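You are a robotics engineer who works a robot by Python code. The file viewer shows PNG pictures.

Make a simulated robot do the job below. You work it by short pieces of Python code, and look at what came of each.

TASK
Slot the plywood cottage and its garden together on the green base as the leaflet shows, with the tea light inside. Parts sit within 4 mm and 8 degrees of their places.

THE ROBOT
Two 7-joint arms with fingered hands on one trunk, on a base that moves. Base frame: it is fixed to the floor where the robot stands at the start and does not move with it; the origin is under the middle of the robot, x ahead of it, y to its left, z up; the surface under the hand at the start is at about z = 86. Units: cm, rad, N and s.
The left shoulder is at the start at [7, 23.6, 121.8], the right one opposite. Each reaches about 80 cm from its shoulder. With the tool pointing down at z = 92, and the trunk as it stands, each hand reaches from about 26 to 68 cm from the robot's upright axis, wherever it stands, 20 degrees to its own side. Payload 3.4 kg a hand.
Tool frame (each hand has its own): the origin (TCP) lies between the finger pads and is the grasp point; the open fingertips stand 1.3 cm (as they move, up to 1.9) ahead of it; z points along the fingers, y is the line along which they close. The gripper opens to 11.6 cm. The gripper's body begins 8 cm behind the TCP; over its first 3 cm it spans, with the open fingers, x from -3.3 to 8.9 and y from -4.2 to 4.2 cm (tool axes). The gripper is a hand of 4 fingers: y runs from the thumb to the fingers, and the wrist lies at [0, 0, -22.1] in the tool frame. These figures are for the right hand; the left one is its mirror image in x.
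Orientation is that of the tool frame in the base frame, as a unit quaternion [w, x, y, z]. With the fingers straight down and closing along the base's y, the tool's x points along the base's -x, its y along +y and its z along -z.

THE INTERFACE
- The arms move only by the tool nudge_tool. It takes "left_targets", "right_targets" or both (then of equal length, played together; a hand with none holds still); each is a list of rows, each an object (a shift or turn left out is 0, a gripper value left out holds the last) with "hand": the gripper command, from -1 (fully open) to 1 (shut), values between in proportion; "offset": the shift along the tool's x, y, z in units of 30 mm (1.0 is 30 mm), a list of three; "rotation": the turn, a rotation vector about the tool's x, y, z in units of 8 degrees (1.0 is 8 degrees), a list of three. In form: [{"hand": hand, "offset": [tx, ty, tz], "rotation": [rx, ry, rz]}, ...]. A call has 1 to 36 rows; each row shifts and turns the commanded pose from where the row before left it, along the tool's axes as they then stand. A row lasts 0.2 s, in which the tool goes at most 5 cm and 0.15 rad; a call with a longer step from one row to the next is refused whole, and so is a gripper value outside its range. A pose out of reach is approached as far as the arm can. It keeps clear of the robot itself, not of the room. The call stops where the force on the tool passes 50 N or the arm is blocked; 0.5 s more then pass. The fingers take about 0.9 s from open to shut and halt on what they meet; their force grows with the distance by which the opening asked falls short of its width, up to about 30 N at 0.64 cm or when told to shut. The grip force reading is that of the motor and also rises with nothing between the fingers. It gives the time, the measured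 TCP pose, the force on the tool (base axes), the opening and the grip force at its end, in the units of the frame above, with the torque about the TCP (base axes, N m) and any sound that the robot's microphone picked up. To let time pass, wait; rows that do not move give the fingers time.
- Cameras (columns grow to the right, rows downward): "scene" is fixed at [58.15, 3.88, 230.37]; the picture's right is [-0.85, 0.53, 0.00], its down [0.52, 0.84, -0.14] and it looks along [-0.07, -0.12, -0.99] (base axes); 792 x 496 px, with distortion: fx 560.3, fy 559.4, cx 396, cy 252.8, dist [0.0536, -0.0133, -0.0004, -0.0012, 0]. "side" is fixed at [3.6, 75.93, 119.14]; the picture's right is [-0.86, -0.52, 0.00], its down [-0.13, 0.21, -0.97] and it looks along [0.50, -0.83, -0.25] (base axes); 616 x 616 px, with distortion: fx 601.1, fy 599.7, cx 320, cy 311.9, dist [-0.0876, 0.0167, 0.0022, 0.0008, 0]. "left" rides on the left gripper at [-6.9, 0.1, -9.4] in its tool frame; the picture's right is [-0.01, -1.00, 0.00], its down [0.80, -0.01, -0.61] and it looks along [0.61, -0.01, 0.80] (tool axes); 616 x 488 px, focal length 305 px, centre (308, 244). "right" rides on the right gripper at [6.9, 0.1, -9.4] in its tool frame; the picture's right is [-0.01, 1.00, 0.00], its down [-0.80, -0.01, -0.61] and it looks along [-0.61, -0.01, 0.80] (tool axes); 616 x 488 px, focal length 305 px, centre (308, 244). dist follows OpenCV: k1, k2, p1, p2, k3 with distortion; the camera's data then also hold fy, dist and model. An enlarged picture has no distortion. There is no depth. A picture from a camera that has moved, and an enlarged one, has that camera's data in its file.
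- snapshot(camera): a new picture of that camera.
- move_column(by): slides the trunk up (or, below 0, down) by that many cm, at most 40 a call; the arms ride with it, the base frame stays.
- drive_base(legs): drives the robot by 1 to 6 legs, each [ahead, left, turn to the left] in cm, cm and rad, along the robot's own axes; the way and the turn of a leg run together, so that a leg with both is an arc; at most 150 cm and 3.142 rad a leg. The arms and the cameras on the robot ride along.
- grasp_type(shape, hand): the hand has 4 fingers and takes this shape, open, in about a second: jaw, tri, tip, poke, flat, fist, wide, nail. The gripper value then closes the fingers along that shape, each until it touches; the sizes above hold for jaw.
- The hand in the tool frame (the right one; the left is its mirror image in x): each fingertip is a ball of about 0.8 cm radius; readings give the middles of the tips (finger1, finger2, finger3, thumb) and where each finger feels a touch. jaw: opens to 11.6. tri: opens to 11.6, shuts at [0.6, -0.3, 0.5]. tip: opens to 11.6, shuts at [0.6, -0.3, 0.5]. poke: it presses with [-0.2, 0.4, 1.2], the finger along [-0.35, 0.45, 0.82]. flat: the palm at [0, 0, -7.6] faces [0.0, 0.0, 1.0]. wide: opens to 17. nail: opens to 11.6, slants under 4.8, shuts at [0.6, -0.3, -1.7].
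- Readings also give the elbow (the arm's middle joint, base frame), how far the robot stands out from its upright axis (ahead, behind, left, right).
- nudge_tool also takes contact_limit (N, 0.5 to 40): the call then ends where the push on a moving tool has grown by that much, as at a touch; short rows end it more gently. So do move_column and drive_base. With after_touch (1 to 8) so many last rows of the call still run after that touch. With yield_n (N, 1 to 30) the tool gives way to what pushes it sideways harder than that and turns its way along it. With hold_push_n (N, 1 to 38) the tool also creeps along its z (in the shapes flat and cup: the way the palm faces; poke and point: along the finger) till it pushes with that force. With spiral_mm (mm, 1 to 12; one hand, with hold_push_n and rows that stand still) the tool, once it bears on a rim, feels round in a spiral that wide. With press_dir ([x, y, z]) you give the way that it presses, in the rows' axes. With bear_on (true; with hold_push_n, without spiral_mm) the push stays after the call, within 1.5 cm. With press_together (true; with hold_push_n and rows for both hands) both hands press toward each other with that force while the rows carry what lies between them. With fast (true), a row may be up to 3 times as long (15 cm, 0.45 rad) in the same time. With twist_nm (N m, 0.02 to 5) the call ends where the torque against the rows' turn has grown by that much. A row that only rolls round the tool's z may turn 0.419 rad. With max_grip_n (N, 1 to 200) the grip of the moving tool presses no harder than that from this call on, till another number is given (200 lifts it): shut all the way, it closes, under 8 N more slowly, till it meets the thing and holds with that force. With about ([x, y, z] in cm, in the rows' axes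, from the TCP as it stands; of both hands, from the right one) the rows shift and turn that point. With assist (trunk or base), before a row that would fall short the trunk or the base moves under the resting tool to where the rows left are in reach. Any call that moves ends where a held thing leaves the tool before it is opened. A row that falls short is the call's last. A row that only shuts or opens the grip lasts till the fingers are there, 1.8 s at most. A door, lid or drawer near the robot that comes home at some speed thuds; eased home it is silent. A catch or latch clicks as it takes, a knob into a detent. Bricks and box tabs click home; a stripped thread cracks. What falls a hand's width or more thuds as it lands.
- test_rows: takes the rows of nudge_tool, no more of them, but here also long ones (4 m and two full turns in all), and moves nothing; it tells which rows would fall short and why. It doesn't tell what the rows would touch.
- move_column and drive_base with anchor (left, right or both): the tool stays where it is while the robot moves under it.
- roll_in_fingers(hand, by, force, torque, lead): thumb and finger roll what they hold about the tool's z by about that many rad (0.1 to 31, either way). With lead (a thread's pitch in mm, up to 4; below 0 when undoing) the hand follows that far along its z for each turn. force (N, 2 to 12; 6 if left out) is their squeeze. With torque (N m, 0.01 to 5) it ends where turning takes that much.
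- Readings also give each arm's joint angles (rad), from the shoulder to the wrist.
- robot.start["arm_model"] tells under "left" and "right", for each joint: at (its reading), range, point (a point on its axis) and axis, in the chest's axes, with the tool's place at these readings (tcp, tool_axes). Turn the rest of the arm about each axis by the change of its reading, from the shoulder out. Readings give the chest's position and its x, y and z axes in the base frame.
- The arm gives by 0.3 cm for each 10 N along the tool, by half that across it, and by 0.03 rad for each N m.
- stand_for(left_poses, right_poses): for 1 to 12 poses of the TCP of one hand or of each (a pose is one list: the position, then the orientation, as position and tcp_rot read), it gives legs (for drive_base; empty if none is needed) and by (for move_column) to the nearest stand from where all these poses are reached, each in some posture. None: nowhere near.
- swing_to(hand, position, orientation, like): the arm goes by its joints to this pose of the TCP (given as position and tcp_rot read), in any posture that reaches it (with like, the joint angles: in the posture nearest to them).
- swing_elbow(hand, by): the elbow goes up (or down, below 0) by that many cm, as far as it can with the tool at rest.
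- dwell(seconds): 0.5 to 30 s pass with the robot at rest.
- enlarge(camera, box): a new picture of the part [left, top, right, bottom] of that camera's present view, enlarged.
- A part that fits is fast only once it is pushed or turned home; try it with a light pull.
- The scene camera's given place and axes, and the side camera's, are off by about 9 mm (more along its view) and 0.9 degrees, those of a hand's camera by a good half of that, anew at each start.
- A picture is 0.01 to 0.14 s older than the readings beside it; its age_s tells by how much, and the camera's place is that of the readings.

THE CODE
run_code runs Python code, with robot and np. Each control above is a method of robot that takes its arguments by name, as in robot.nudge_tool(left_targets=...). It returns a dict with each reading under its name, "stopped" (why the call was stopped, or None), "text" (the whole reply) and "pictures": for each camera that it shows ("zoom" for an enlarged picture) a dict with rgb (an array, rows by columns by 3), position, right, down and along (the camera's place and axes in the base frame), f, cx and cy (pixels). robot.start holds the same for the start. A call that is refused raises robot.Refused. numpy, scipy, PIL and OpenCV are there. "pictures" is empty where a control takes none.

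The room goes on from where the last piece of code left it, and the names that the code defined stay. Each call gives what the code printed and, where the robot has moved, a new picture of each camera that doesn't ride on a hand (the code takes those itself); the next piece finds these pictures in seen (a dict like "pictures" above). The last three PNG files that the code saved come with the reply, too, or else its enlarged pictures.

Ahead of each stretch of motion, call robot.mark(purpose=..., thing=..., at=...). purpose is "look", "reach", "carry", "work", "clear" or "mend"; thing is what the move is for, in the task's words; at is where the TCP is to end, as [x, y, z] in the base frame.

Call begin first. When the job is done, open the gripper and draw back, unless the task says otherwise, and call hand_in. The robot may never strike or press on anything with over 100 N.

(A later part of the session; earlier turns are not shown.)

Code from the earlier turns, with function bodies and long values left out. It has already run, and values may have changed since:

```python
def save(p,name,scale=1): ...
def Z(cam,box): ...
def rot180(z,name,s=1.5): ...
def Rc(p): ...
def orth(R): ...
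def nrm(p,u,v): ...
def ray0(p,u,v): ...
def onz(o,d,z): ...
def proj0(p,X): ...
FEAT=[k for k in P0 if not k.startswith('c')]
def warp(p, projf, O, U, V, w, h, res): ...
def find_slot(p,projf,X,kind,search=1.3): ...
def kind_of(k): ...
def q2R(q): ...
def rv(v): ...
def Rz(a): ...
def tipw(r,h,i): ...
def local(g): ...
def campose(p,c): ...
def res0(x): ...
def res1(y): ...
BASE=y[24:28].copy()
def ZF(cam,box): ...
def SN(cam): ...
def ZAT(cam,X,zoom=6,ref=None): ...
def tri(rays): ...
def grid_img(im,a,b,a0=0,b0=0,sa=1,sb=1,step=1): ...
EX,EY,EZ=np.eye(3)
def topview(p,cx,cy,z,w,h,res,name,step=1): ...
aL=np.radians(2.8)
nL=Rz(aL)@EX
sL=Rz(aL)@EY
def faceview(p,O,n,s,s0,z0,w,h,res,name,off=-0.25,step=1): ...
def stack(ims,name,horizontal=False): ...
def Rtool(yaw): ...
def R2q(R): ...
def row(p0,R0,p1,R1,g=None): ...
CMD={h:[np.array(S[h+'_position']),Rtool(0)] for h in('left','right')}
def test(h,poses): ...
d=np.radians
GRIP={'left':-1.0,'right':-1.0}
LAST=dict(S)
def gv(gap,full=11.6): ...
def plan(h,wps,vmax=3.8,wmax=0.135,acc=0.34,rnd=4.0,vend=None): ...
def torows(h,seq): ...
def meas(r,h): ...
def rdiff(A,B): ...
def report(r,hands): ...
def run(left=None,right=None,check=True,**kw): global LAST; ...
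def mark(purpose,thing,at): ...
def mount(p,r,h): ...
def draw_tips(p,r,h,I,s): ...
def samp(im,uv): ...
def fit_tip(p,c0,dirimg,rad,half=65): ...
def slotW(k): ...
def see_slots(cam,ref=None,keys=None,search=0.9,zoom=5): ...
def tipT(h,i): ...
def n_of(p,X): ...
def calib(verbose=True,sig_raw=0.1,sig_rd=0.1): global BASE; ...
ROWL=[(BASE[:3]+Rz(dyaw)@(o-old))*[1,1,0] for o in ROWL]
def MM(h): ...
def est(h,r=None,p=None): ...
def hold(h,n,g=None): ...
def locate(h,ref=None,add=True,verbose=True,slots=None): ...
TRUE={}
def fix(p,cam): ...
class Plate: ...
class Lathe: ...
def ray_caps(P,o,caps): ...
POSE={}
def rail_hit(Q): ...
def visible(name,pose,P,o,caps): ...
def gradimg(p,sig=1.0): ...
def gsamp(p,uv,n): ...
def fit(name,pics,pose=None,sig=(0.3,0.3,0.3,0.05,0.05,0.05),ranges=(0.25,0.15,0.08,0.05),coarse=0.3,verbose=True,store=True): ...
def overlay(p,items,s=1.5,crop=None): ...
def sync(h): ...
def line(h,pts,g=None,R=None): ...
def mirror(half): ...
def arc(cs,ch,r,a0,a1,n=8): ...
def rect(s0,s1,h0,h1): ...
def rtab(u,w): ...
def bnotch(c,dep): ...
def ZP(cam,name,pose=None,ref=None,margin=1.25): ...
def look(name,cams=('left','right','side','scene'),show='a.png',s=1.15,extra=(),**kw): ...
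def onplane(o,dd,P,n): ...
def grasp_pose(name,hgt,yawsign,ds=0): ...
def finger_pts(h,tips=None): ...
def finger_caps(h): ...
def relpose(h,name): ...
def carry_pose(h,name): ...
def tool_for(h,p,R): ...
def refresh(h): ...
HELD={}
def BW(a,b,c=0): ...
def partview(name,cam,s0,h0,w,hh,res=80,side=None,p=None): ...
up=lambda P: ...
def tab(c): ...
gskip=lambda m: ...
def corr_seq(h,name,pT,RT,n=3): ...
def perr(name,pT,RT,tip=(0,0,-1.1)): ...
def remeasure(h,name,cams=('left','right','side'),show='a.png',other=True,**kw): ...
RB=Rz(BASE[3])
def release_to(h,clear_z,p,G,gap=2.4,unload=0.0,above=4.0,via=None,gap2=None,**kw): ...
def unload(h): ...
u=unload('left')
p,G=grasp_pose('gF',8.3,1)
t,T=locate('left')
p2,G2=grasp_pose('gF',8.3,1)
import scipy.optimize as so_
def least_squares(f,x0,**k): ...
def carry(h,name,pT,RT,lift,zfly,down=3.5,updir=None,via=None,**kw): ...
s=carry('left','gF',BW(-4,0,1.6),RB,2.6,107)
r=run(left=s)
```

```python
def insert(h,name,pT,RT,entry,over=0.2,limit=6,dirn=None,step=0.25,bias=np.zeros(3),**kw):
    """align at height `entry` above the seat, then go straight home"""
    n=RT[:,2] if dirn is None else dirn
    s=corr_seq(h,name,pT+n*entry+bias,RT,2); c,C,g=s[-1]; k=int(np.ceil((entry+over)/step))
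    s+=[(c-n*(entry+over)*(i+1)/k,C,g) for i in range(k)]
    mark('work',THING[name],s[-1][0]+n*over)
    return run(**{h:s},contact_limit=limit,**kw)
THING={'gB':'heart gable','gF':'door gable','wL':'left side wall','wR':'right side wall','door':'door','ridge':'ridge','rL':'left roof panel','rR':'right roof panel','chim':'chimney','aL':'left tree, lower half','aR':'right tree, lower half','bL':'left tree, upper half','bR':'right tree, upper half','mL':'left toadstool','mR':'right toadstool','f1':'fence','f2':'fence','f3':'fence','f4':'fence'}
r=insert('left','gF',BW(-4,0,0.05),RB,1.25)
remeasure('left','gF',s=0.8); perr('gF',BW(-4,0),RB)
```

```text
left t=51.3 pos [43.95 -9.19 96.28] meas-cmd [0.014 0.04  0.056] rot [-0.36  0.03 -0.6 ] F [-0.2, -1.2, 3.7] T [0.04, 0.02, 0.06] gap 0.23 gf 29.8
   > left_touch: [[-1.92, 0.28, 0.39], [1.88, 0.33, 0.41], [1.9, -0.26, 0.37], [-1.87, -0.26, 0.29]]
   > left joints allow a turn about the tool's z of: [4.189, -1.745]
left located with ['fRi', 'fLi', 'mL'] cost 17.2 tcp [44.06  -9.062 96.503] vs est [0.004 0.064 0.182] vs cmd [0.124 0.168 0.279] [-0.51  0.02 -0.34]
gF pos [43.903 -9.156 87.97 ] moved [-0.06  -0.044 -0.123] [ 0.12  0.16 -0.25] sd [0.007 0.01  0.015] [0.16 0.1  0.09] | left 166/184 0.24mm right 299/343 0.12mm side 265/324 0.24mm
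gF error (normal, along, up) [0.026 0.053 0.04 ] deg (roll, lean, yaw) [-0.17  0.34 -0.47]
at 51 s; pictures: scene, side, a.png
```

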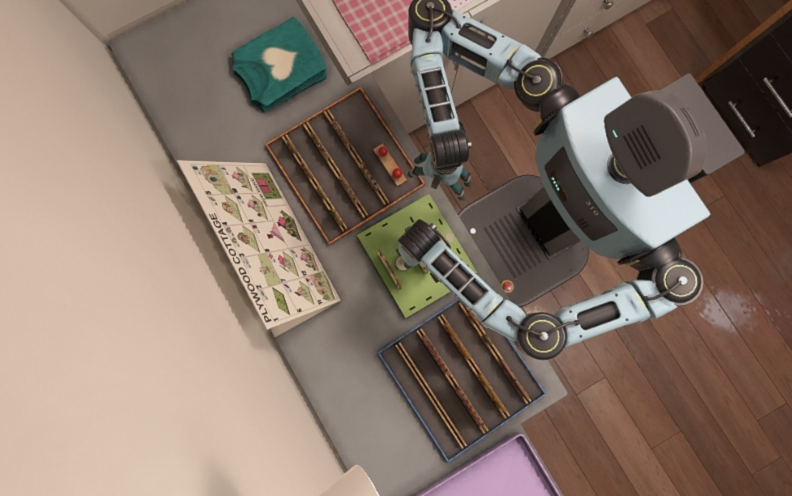

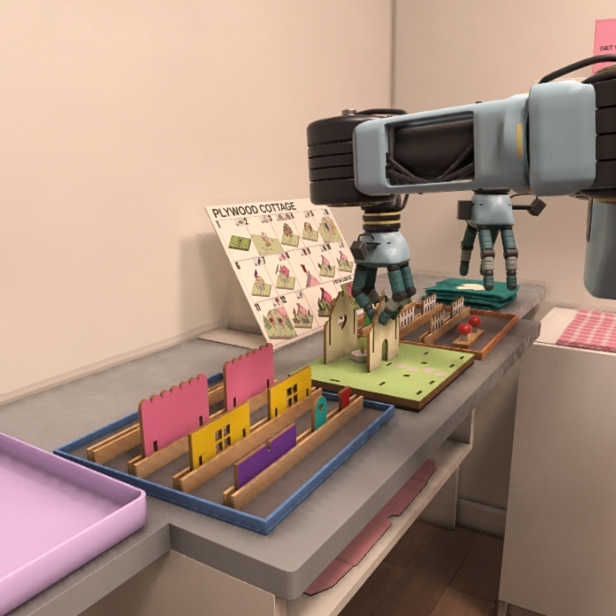

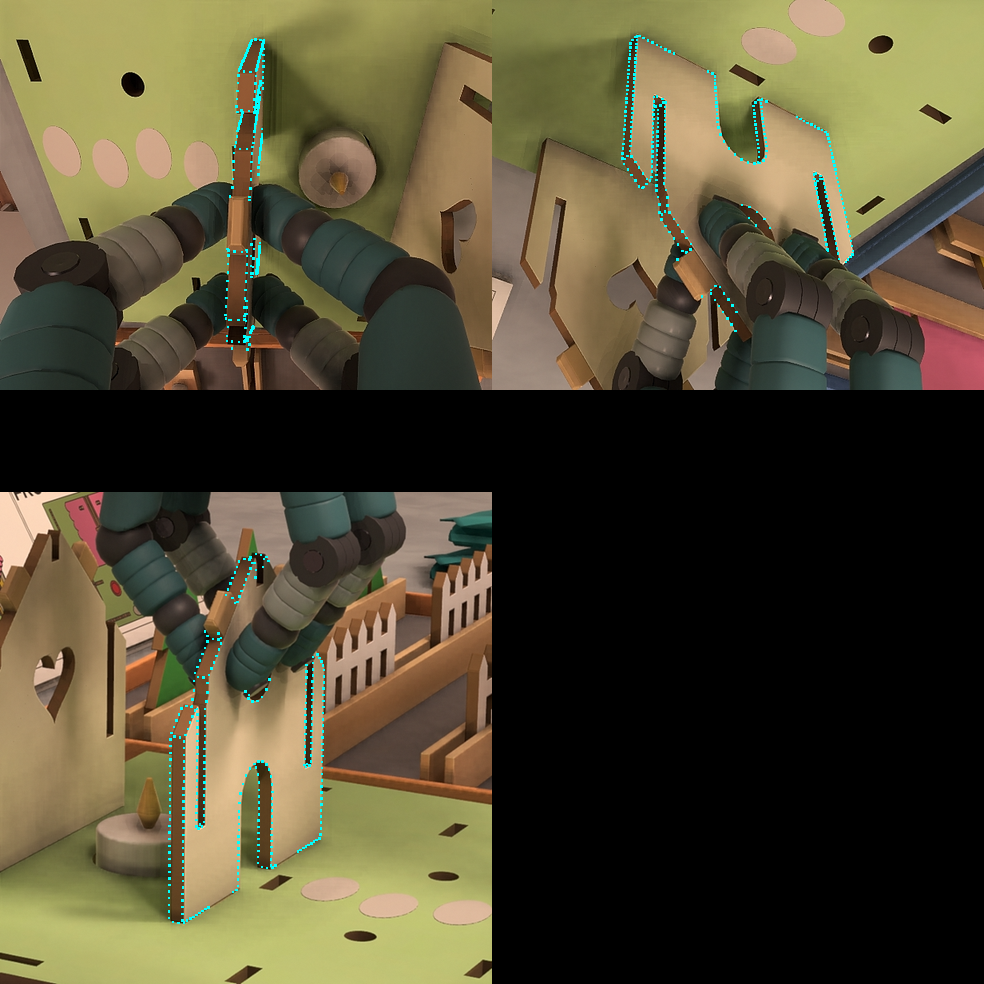

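```python
_see=see_slots
def see_slots(cam,ref=None,keys=None,search=0.9,zoom=5):
    f=ref or SN(cam); caps=finger_caps('left')+finger_caps('right'); ks=[]
    for k in keys or FEAT:
        if k=='tea': continue
        ex,ey=(0.62,0.62) if k in('mL','mR') else (0.95,0.38) if k[0]=='s' else (0.38,0.95)
        P=np.array([slotW(k)+RB@np.array([a*ex,b*ey,0.03]) for a in(-1,0,1) for b in(-1,0,1)])
        if visible('tea',POSE['tea'],P,f['position'],caps).all(): ks.append(k)
    return _see(cam,f,ks,search,zoom) if ks else {}
t,T=locate('left'); look('gF',cams=('left','right','side'),coarse=0,ranges=(.1,.08,.05),show=None); perr('gF',BW(-4,0),RB)
u=unload('left'); p,G=grasp_pose('wR',4.9,1); print(p,u)
def go2(h,s,z,purpose1,thing1,thing2):
    mark('reach',thing2,s[-1][0]); return run(**{h:s})
mark('clear','door gable',[44,-9.2,102])
s=release_to('left',101.3,p-[0.08,0.05,-0.1],G,unload=u,above=6,gap=2.2)
mark('reach','right side wall',p)
r=run(left=s)
t,T=locate('left'); print('off',T.T@(p-t)); locate('right',add=False)
look('gF',cams=('right','side','scene'),show=None,coarse=0); perr('gF',BW(-4,0),RB)
look('wR',cams=('left','side'),coarse=0.2); p2,G2=grasp_pose('wR',4.9,1); print('off',T.T@(p2-t),rdiff(G2,T))
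```

```text
left located with ['fLi', 'mL'] cost 0.4 tcp [43.988 -9.139 96.348] vs est [-0.068 -0.013  0.027] vs cmd [0.052 0.09  0.124] [-0.34  0.1  -0.53]
gF pos [43.869 -9.167 88.001] moved [-0.028 -0.016  0.031] [0.06 0.06 0.09] sd [0.005 0.009 0.015] [0.16 0.09 0.07] | left 175/183 0.10mm right 299/336 0.11mm side 302/322 0.10mm
gF error (normal, along, up) [-0.009  0.044  0.071] deg (roll, lean, yaw) [-0.1   0.4  -0.38]
[46.127 14.728 91.827] 0.12210000000000001
left t=55.1 pos [46.06 14.65 91.85] meas-cmd [ 0.013 -0.028 -0.077] rot [-0.09  0.24 -0.29] F [0.1, 0.7, -0.8] T [0.02, 0.0, 0.03] gap 2.17 gf 0.0
   > left joints allow a turn about the tool's z of: [4.014, -1.92]
left located with ['tR', 'tL', 'mR', 'mL', 'sRf', 'sLf'] cost 1.5 tcp [46.133 14.65  91.858] vs est [ 0.049 -0.009 -0.024] vs cmd [ 0.086 -0.028 -0.069] [-0.18  0.25 -0.44]
off [-0.078  0.002  0.031]
right located with ['fRo', 'fRi', 'fLi', 'tR', 'tL', 'mR', 'mL', 'door', 'sRf', 'sRb', 'sLf'] cost 1.8 tcp [ 30.989 -21.08  102.071] vs est [-0.083  0.024 -0.062] vs cmd [-0.011 -0.08   0.071] [-0.04  0.01 -0.13]
gF pos [43.871 -9.22  88.003] moved [-0.038 -0.061  0.002] [ 0.09 -0.45  0.37] sd [0.007 0.009 0.014] [0.15 0.12 0.09] | right 381/418 0.13mm side 351/370 0.10mm scene 160/182 0.15mm
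gF error (normal, along, up) [ 0.002 -0.007  0.073] deg (roll, lean, yaw) [-0.01 -0.05 -0.  ]
wR pos [46.121 14.743 86.533] moved [-0.012  0.008  0.006] [-0.21  0.36  0.03] sd [0.01  0.02  0.014] [0.27 0.25 0.11] | left 201/232 0.15mm side 186/187 0.07mm
off [-0.093  0.003  0.025] [ 0.178 -0.247  0.476]
at 55 s; pictures: scene, side, a.png
```

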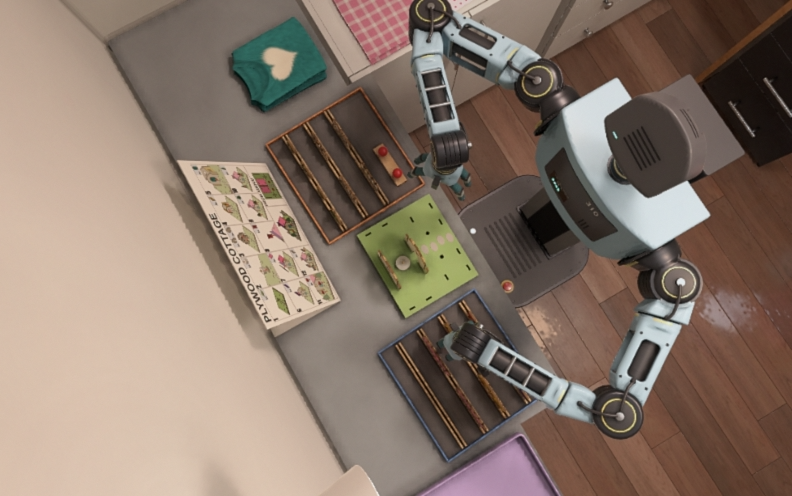

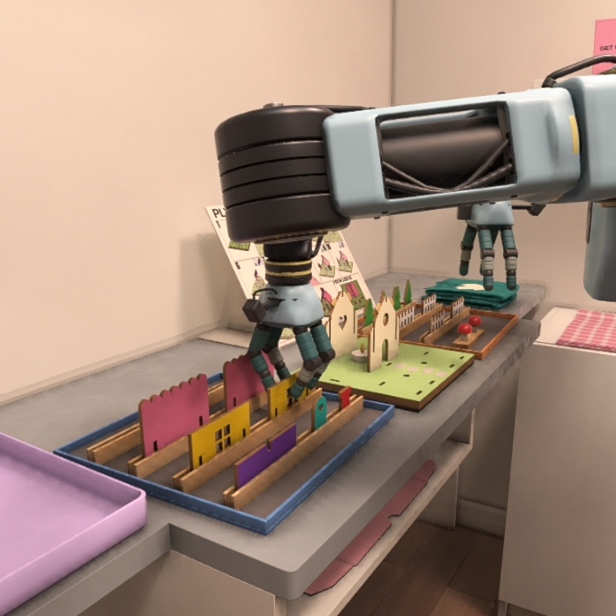

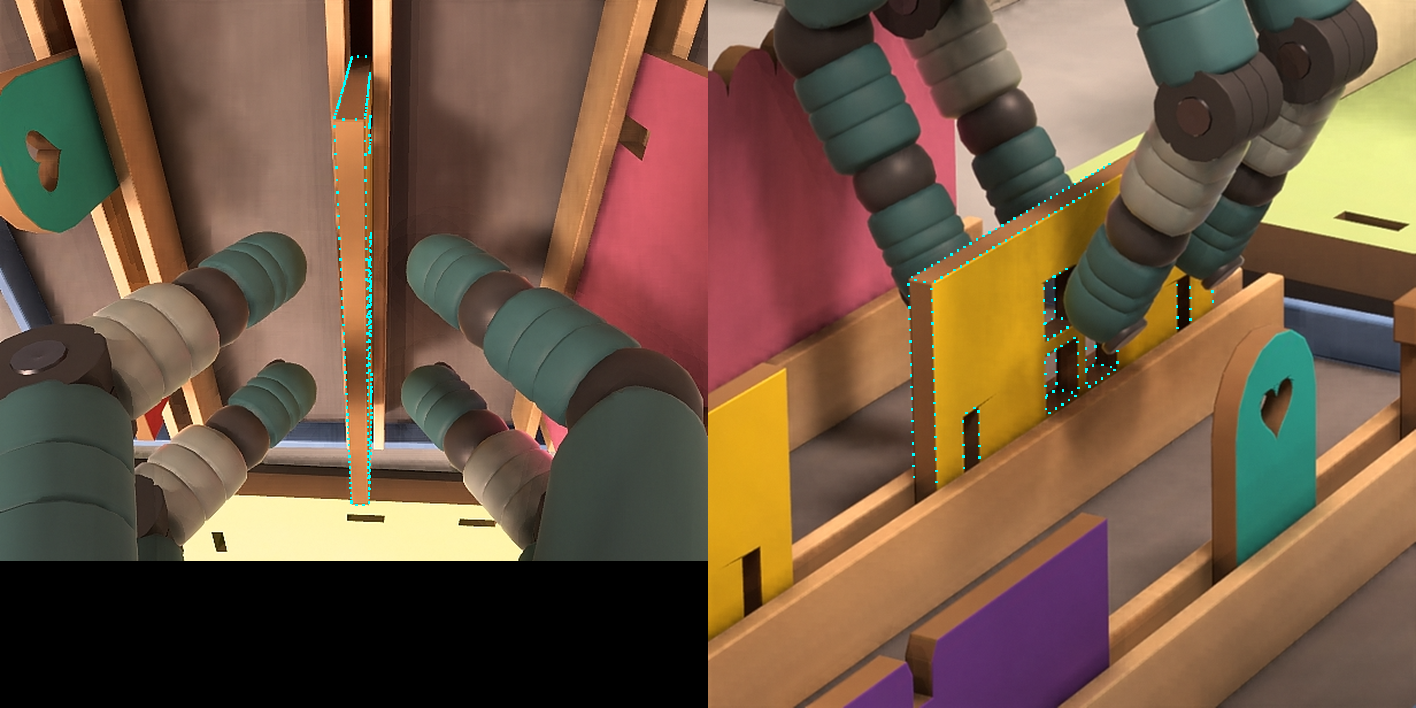

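```python
def close(h,name,**kw):
    HELD[h]=relpose(h,name); HELD[h]=(HELD[h][0]-np.array([0,0,0.08]),HELD[h][1])
    r=run(**{h:hold(h,1,1.0)},**kw); print(r[h+'_fingertips']); return r
def hover_measure(h,name,pT,RT,cams=('left','right','side'),**kw):
    remeasure(h,name,cams=[c for c in cams if c!=h],show=None,sig=(.3,.2,.2,.03,.06,.03),coarse=0.3,ranges=(.15,.15,.12,.08,.05))
    look(name,cams=cams,coarse=0,ranges=(.08,.05),**kw); HELD[h]=relpose(h,name); return perr(name,pT,RT,tip=(0,0,0))
close('left','wR')
RW=Rz(BASE[3]-d(90))
s=carry('left','wR',BW(0,-4.2,8.4),RW,9,108.3); mark('carry','right side wall',s[-1][0]); print(len(s))
r=run(left=s)
hover_measure('left','wR',BW(0,-4.2),RW)
```

```text
left t=56.8 pos [46.   14.7  91.71] meas-cmd [-0.047  0.022 -0.217] rot [-0.    0.16 -0.45] F [0.3, -0.7, -0.5] T [-0.01, -0.01, -0.12] gap 0.0 gf 30.0
   > left_mean force: [0.17, 0.05, 0.3]
   > left_touch: [[-1.88, 0.43, 0.41], [1.85, 0.28, 0.43], [1.96, -0.17, 0.45], [-1.88, -0.1, 0.44]]
   > right_mean force: [-0.02, -0.09, -0.22]
   > left joints allow a turn about the tool's z of: [4.014, -1.92]
[[-1.88, 0.81, 0.57], [1.89, 0.65, 0.37], [1.85, -0.7, 0.3], [-1.94, -0.55, 0.46]]
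21
left t=62.0 pos [ 47.7  -13.4  101.37] meas-cmd [-0.071  0.019 -0.206] rot [0.05 0.16 0.1 ] F [0.5, 0.0, -0.3] T [-0.01, 0.03, 0.0] gap 0.0 gf 29.7
   > left_touch: [[-1.94, 0.42, 0.52], [1.76, 0.26, 0.48], [1.91, -0.18, 0.46], [-2.0, -0.1, 0.42]]
   > left joints allow a turn about the tool's z of: [2.443, -3.316]
left located with ['sRf', 'sRb', 'sLb', 'sLf'] cost 2.4 tcp [ 47.676 -13.354 101.519] vs est [-0.044  0.085  0.047] vs cmd [-0.095  0.065 -0.057] [ 0.14  0.23 -0.08]
wR pos [ 47.802 -13.451  96.333] moved [-0.003  0.066  0.059] [-0.25 -2.15  0.95] sd [0.008 0.009 0.01 ] [0.17 0.23 0.11] | right 257/258 0.07mm side 330/339 0.10mm
wR pos [ 47.793 -13.455  96.336] moved [ 0.002 -0.006  0.002] [-0.06 -0.06  0.03] sd [0.005 0.009 0.009] [0.17 0.12 0.07] | left 205/211 0.10mm right 257/258 0.05mm side 327/339 0.12mm
wR error (normal, along, up) [ 0.037 -0.071  8.406] deg (roll, lean, yaw) [-0.54 -2.06  0.91]
at 62 s; pictures: scene, side, a.png
```

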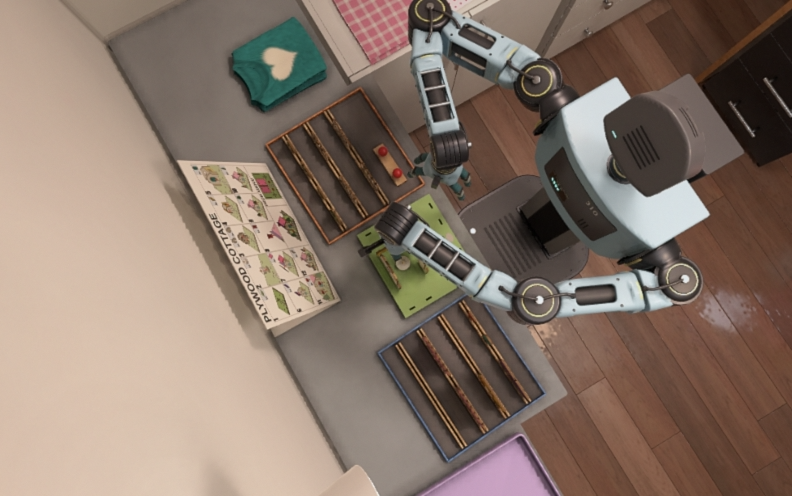

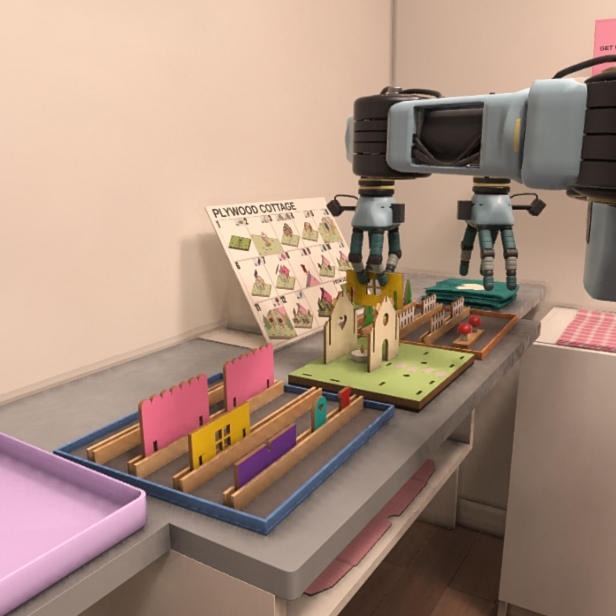

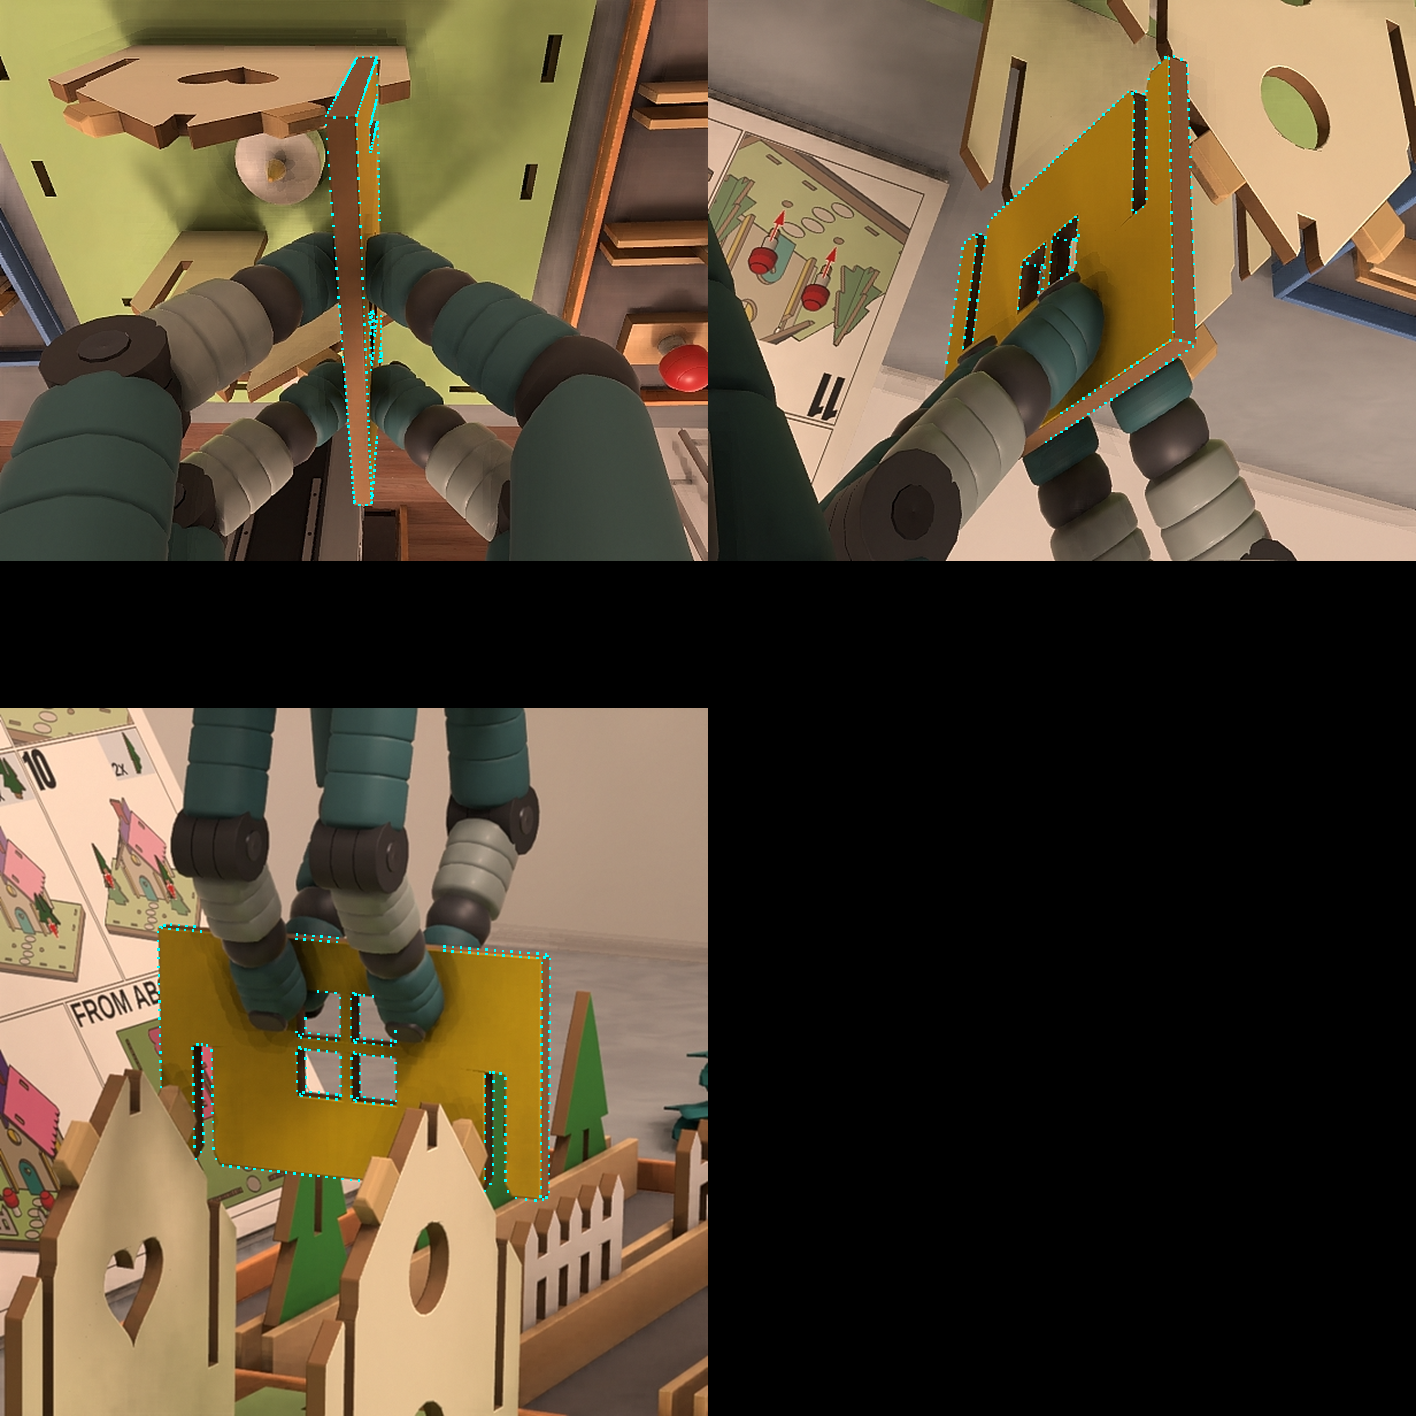

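```python
def lower(h,name,pT,RT,h1,h2,step=0.5,limit=4,dirn=None):
    n=RT[:,2] if dirn is None else dirn
    s=corr_seq(h,name,pT+n*h1,RT,2); c,C,g=s[-1]; k=int(np.ceil((h1-h2)/step))
    s+=[(c-n*(h1-h2)*(i+1)/k,C,g) for i in range(k)]
    mark('carry',THING[name],s[-1][0]); return run(**{h:s},contact_limit=limit)
r=lower('left','wR',BW(0,-4.2),RW,7.8,4.6)
remeasure('left','wR',s=0.9); perr('wR',BW(0,-4.2),RW,tip=(0,0,0))
```

```text
left t=64.4 pos [ 47.73 -13.52  97.55] meas-cmd [-0.064  0.047 -0.218] rot [-0.07  0.01 -0.14] F [0.2, -0.4, -0.1] T [0.0, 0.0, -0.04] gap 0.0 gf 30.3
   > left_touch: [[-1.88, 0.42, 0.43], [1.78, 0.29, 0.37], [1.87, -0.22, 0.39], [-1.82, -0.13, 0.39]]
   > left joints allow a turn about the tool's z of: [2.443, -3.491]
left located with ['sRf', 'sRb', 'sLb'] cost 0.7 tcp [ 47.687 -13.561  97.685] vs est [-0.012  0.001  0.041] vs cmd [-0.106  0.006 -0.084] [-0.11  0.04 -0.25]
wR pos [ 47.855 -13.506  92.492] moved [ 0.003 -0.006 -0.011] [-0.16 -0.02 -0.15] sd [0.005 0.009 0.009] [0.15 0.12 0.08] | left 188/189 0.08mm right 202/203 0.07mm side 223/230 0.12mm
wR error (normal, along, up) [ 0.087 -0.009  4.562] deg (roll, lean, yaw) [ 0.03 -0.28 -0.32]
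at 64 s; pictures: scene, side, a.png
```

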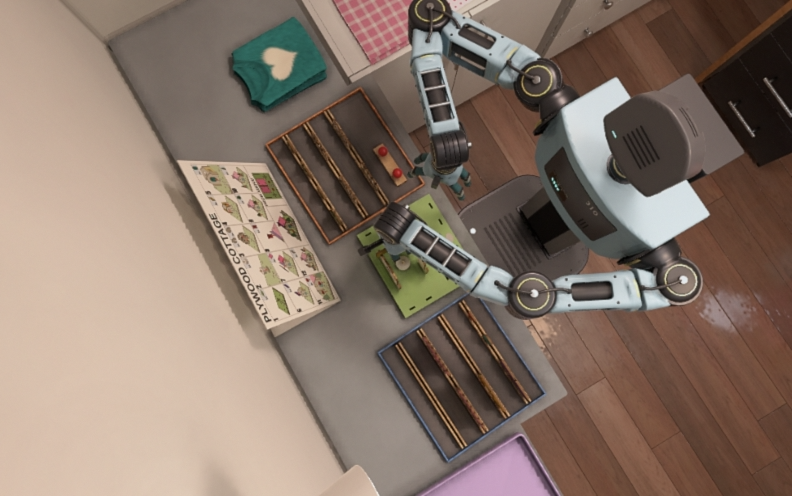

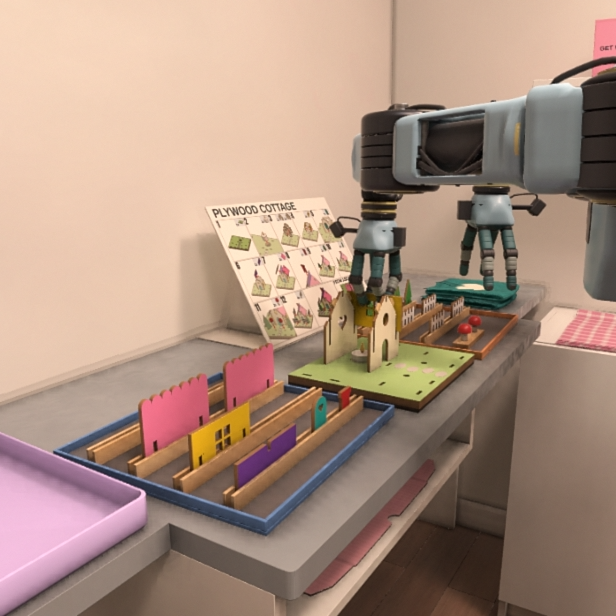

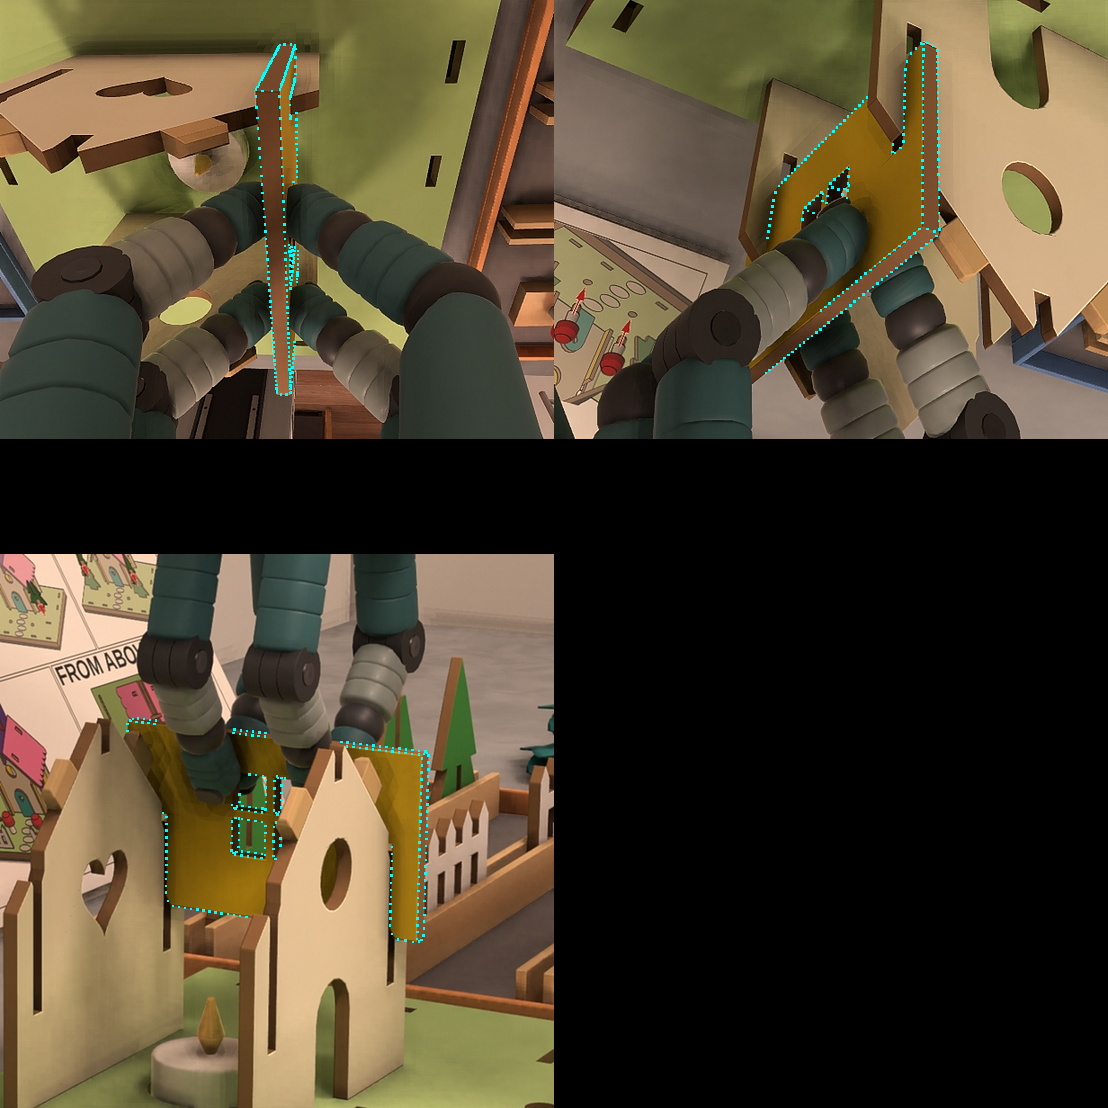

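```python
r=insert('left','wR',BW(0,-4.2,0.03),RW,4.3,step=0.4,limit=7)
remeasure('left','wR',s=0.9); perr('wR',BW(0,-4.2),RW,tip=(0,0,0))
```

```text
left t=66.0 pos [ 47.75 -13.52  97.18] meas-cmd [-0.056 -0.014  4.144] rot [-0.47 -0.48 -0.48] F [-0.1, -0.4, 1.3] T [0.0, -0.08, 0.0] gap 0.0 gf 29.4
STOPPED: stopped in row 6 (left hand): the force on the tool changed by as much as was asked; the commanded pose now lies on the row's line, as far along as the tool got
   > left_touch: [[-1.92, 0.28, 0.42], [1.83, 0.31, 0.47], [1.93, -0.26, 0.4], [-1.85, -0.2, 0.53]]
   > left joints allow a turn about the tool's z of: [2.443, -3.491]
   > stopped in row 6 (left hand): the force on the tool changed by as much as was asked; the commanded pose now lies on the row's line, as far along as the tool got
left located with ['sRf', 'sRb', 'sLb'] cost 2.9 tcp [ 47.657 -13.551  97.233] vs est [-0.052  0.087 -0.041] vs cmd [-0.149 -0.045  4.197] [-0.4  -0.41 -0.6 ]
wR pos [ 47.895 -13.493  92.056] moved [-0.     0.015  0.014] [ 0.32  0.09 -0.19] sd [0.005 0.009 0.009] [0.15 0.12 0.08] | left 190/194 0.08mm right 193/196 0.08mm side 214/218 0.10mm
wR error (normal, along, up) [0.074 0.031 4.126] deg (roll, lean, yaw) [ 0.77 -0.21 -0.54]
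at 66 s; pictures: scene, side, a.png
```

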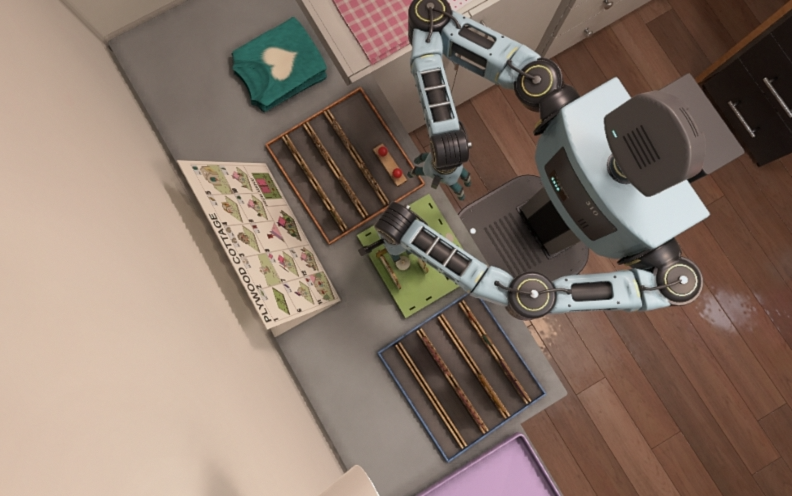

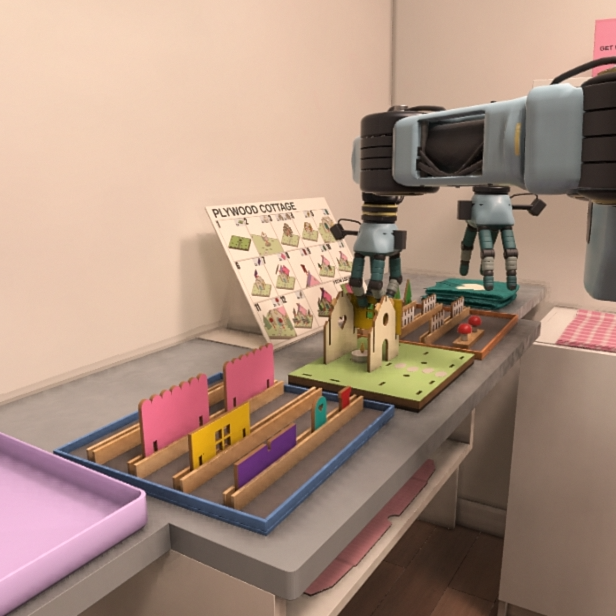

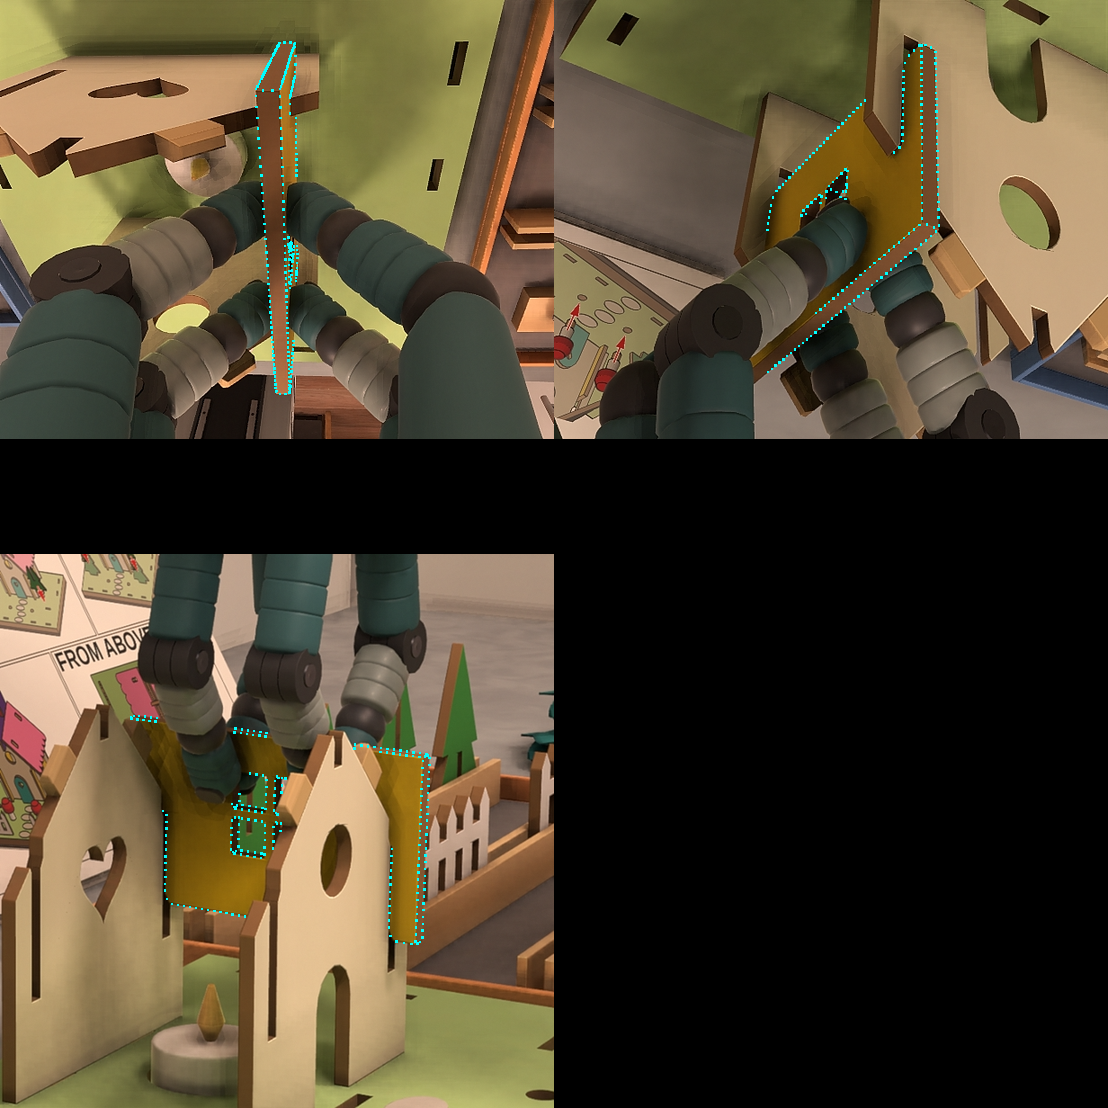

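```python
CMD['left'][0][2]=TRUE['left'][0][2]+0.07
c,C=CMD['left']; c1=c+np.array([0,0.13,0.15]); C1=Rz(d(0.6))@C
mark('mend','right side wall',c1)
r=run(left=[(c+np.array([0,0.05,0.15]),Rz(d(0.3))@C,1.0),(c1,C1,1.0)])
remeasure('left','wR',s=0.9); perr('wR',BW(0,-4.2),RW,tip=(0,0,3.08))
```

```text
left t=67.1 pos [ 47.61 -13.49  97.27] meas-cmd [-0.196 -0.114 -0.183] rot [-0.24 -0.15 -0.5 ] F [0.4, -1.1, -0.3] T [-0.03, -0.05, -0.02] gap 0.0 gf 30.1
   > left_touch: [[-1.96, 0.33, 0.35], [1.73, 0.31, 0.36], [1.88, -0.26, 0.35], [-1.82, -0.19, 0.49]]
   > left joints allow a turn about the tool's z of: [2.443, -3.316]
left located with ['sRf', 'sRb', 'sLb'] cost 1.6 tcp [ 47.607 -13.41   97.288] vs est [-0.023  0.138 -0.008] vs cmd [-0.199 -0.034 -0.165] [-0.18 -0.14 -0.42]
wR pos [ 47.788 -13.354  92.096] moved [ 0.015 -0.007 -0.014] [-0.45 -0.2  -0.08] sd [0.005 0.009 0.009] [0.16 0.12 0.08] | left 189/199 0.08mm right 195/198 0.07mm side 214/218 0.10mm
wR error (normal, along, up) [-0.075 -0.078  4.166] deg (roll, lean, yaw) [ 0.05 -0.19  0.15]
at 67 s; pictures: scene, side, a.png
```

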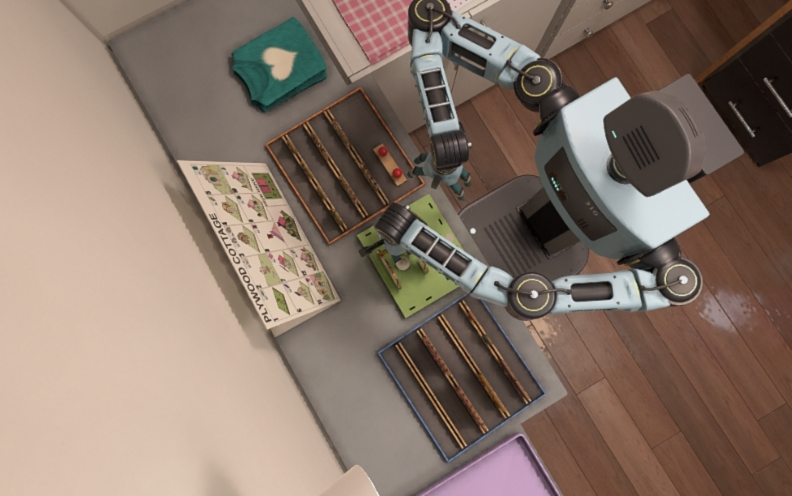

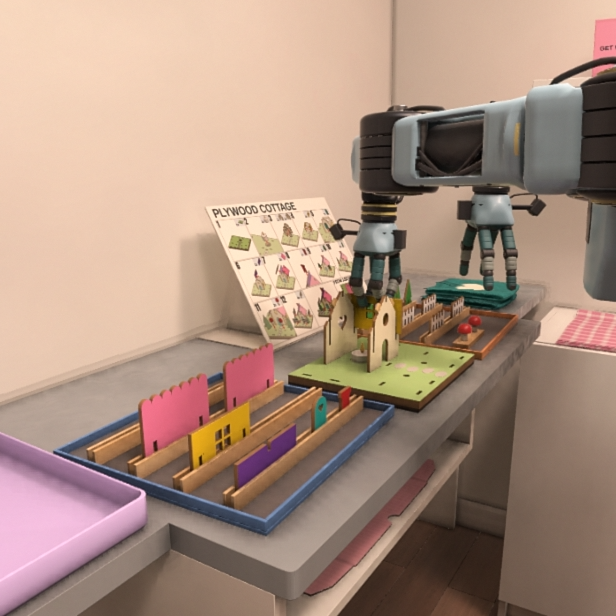

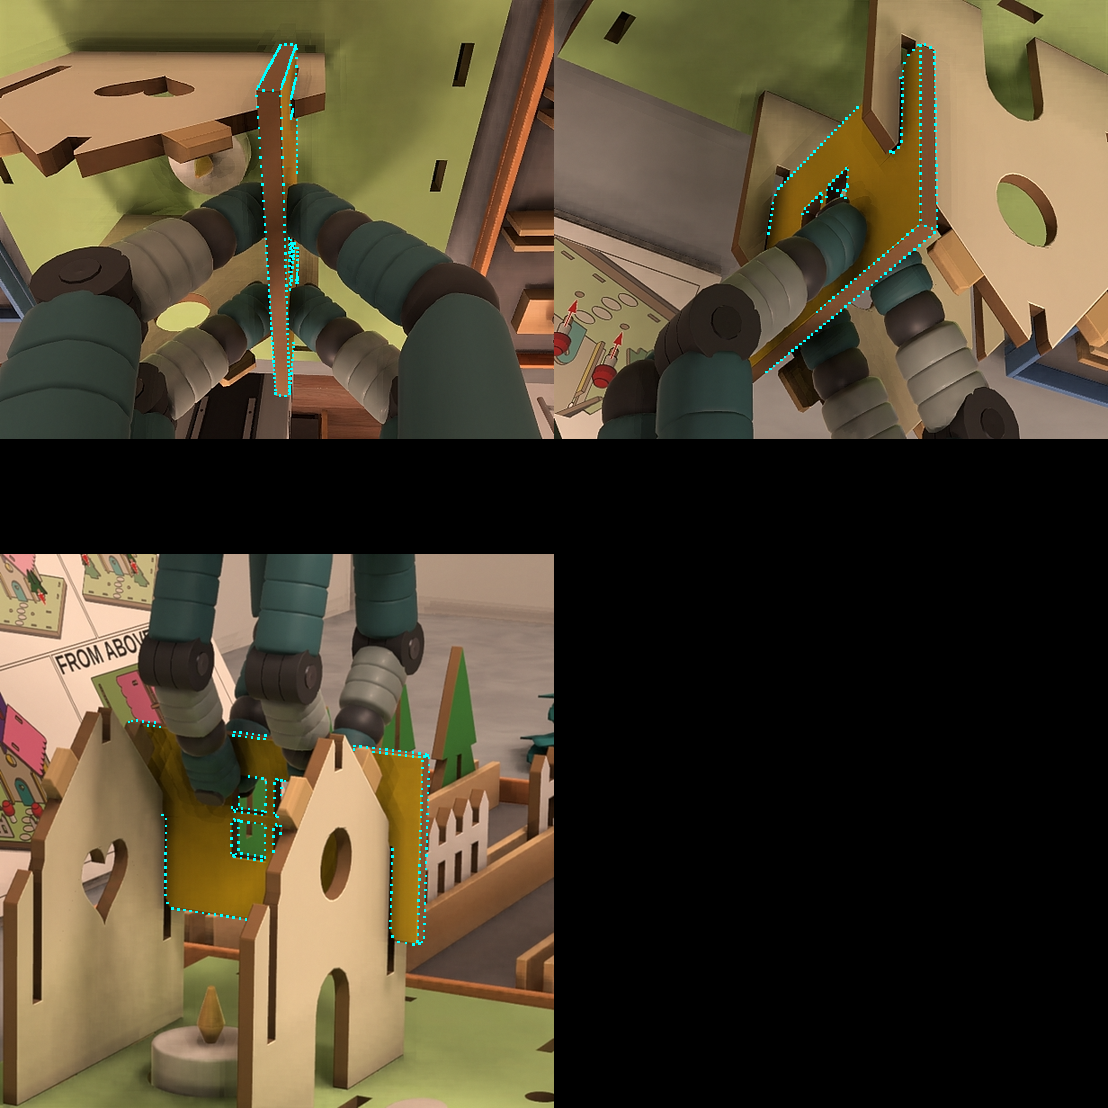

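```python
c=CMD['left'][0].copy(); mark('work','right side wall',TRUE['left'][0]-EZ*4.14)
r=run(left=line('left',[c-EZ*z+np.array([0.03,-0.02,0]) for z in (0.2,0.4,0.7,1.0,1.3,1.6,2.0,2.5,3.0,3.5,3.9,4.2,4.4)]),contact_limit=7)
remeasure('left','wR',s=0.9); perr('wR',BW(0,-4.2),RW,tip=(0,0,0))
```

```text
left t=70.0 pos [ 47.84 -13.5   92.99] meas-cmd [ 0.004 -0.104 -0.063] rot [-0.24 -0.15 -0.61] F [-0.7, -2.2, 4.5] T [-0.03, -0.01, -0.03] gap 0.0 gf 30.1
   > left_touch: [[-1.86, 0.37, 0.37], [1.84, 0.3, 0.39], [1.85, -0.19, 0.44], [-1.91, -0.25, 0.49]]
   > left joints allow a turn about the tool's z of: [2.443, -3.491]
left located with ['sRf', 'sRb'] cost 1.5 tcp [ 47.743 -13.41   93.093] vs est [-0.083  0.104  0.001] vs cmd [-0.093 -0.014  0.04 ] [-0.28 -0.08 -0.46]
wR pos [ 47.909 -13.347  87.915] moved [-0.004 -0.013  0.013] [ 0.06  0.24 -0.03] sd [0.006 0.008 0.011] [0.16 0.12 0.09] | left 161/172 0.11mm right 154/156 0.08mm side 105/107 0.08mm
wR error (normal, along, up) [-0.072  0.045 -0.015] deg (roll, lean, yaw) [ 0.04 -0.05  0.09]
at 70 s; pictures: scene, side, a.png
```

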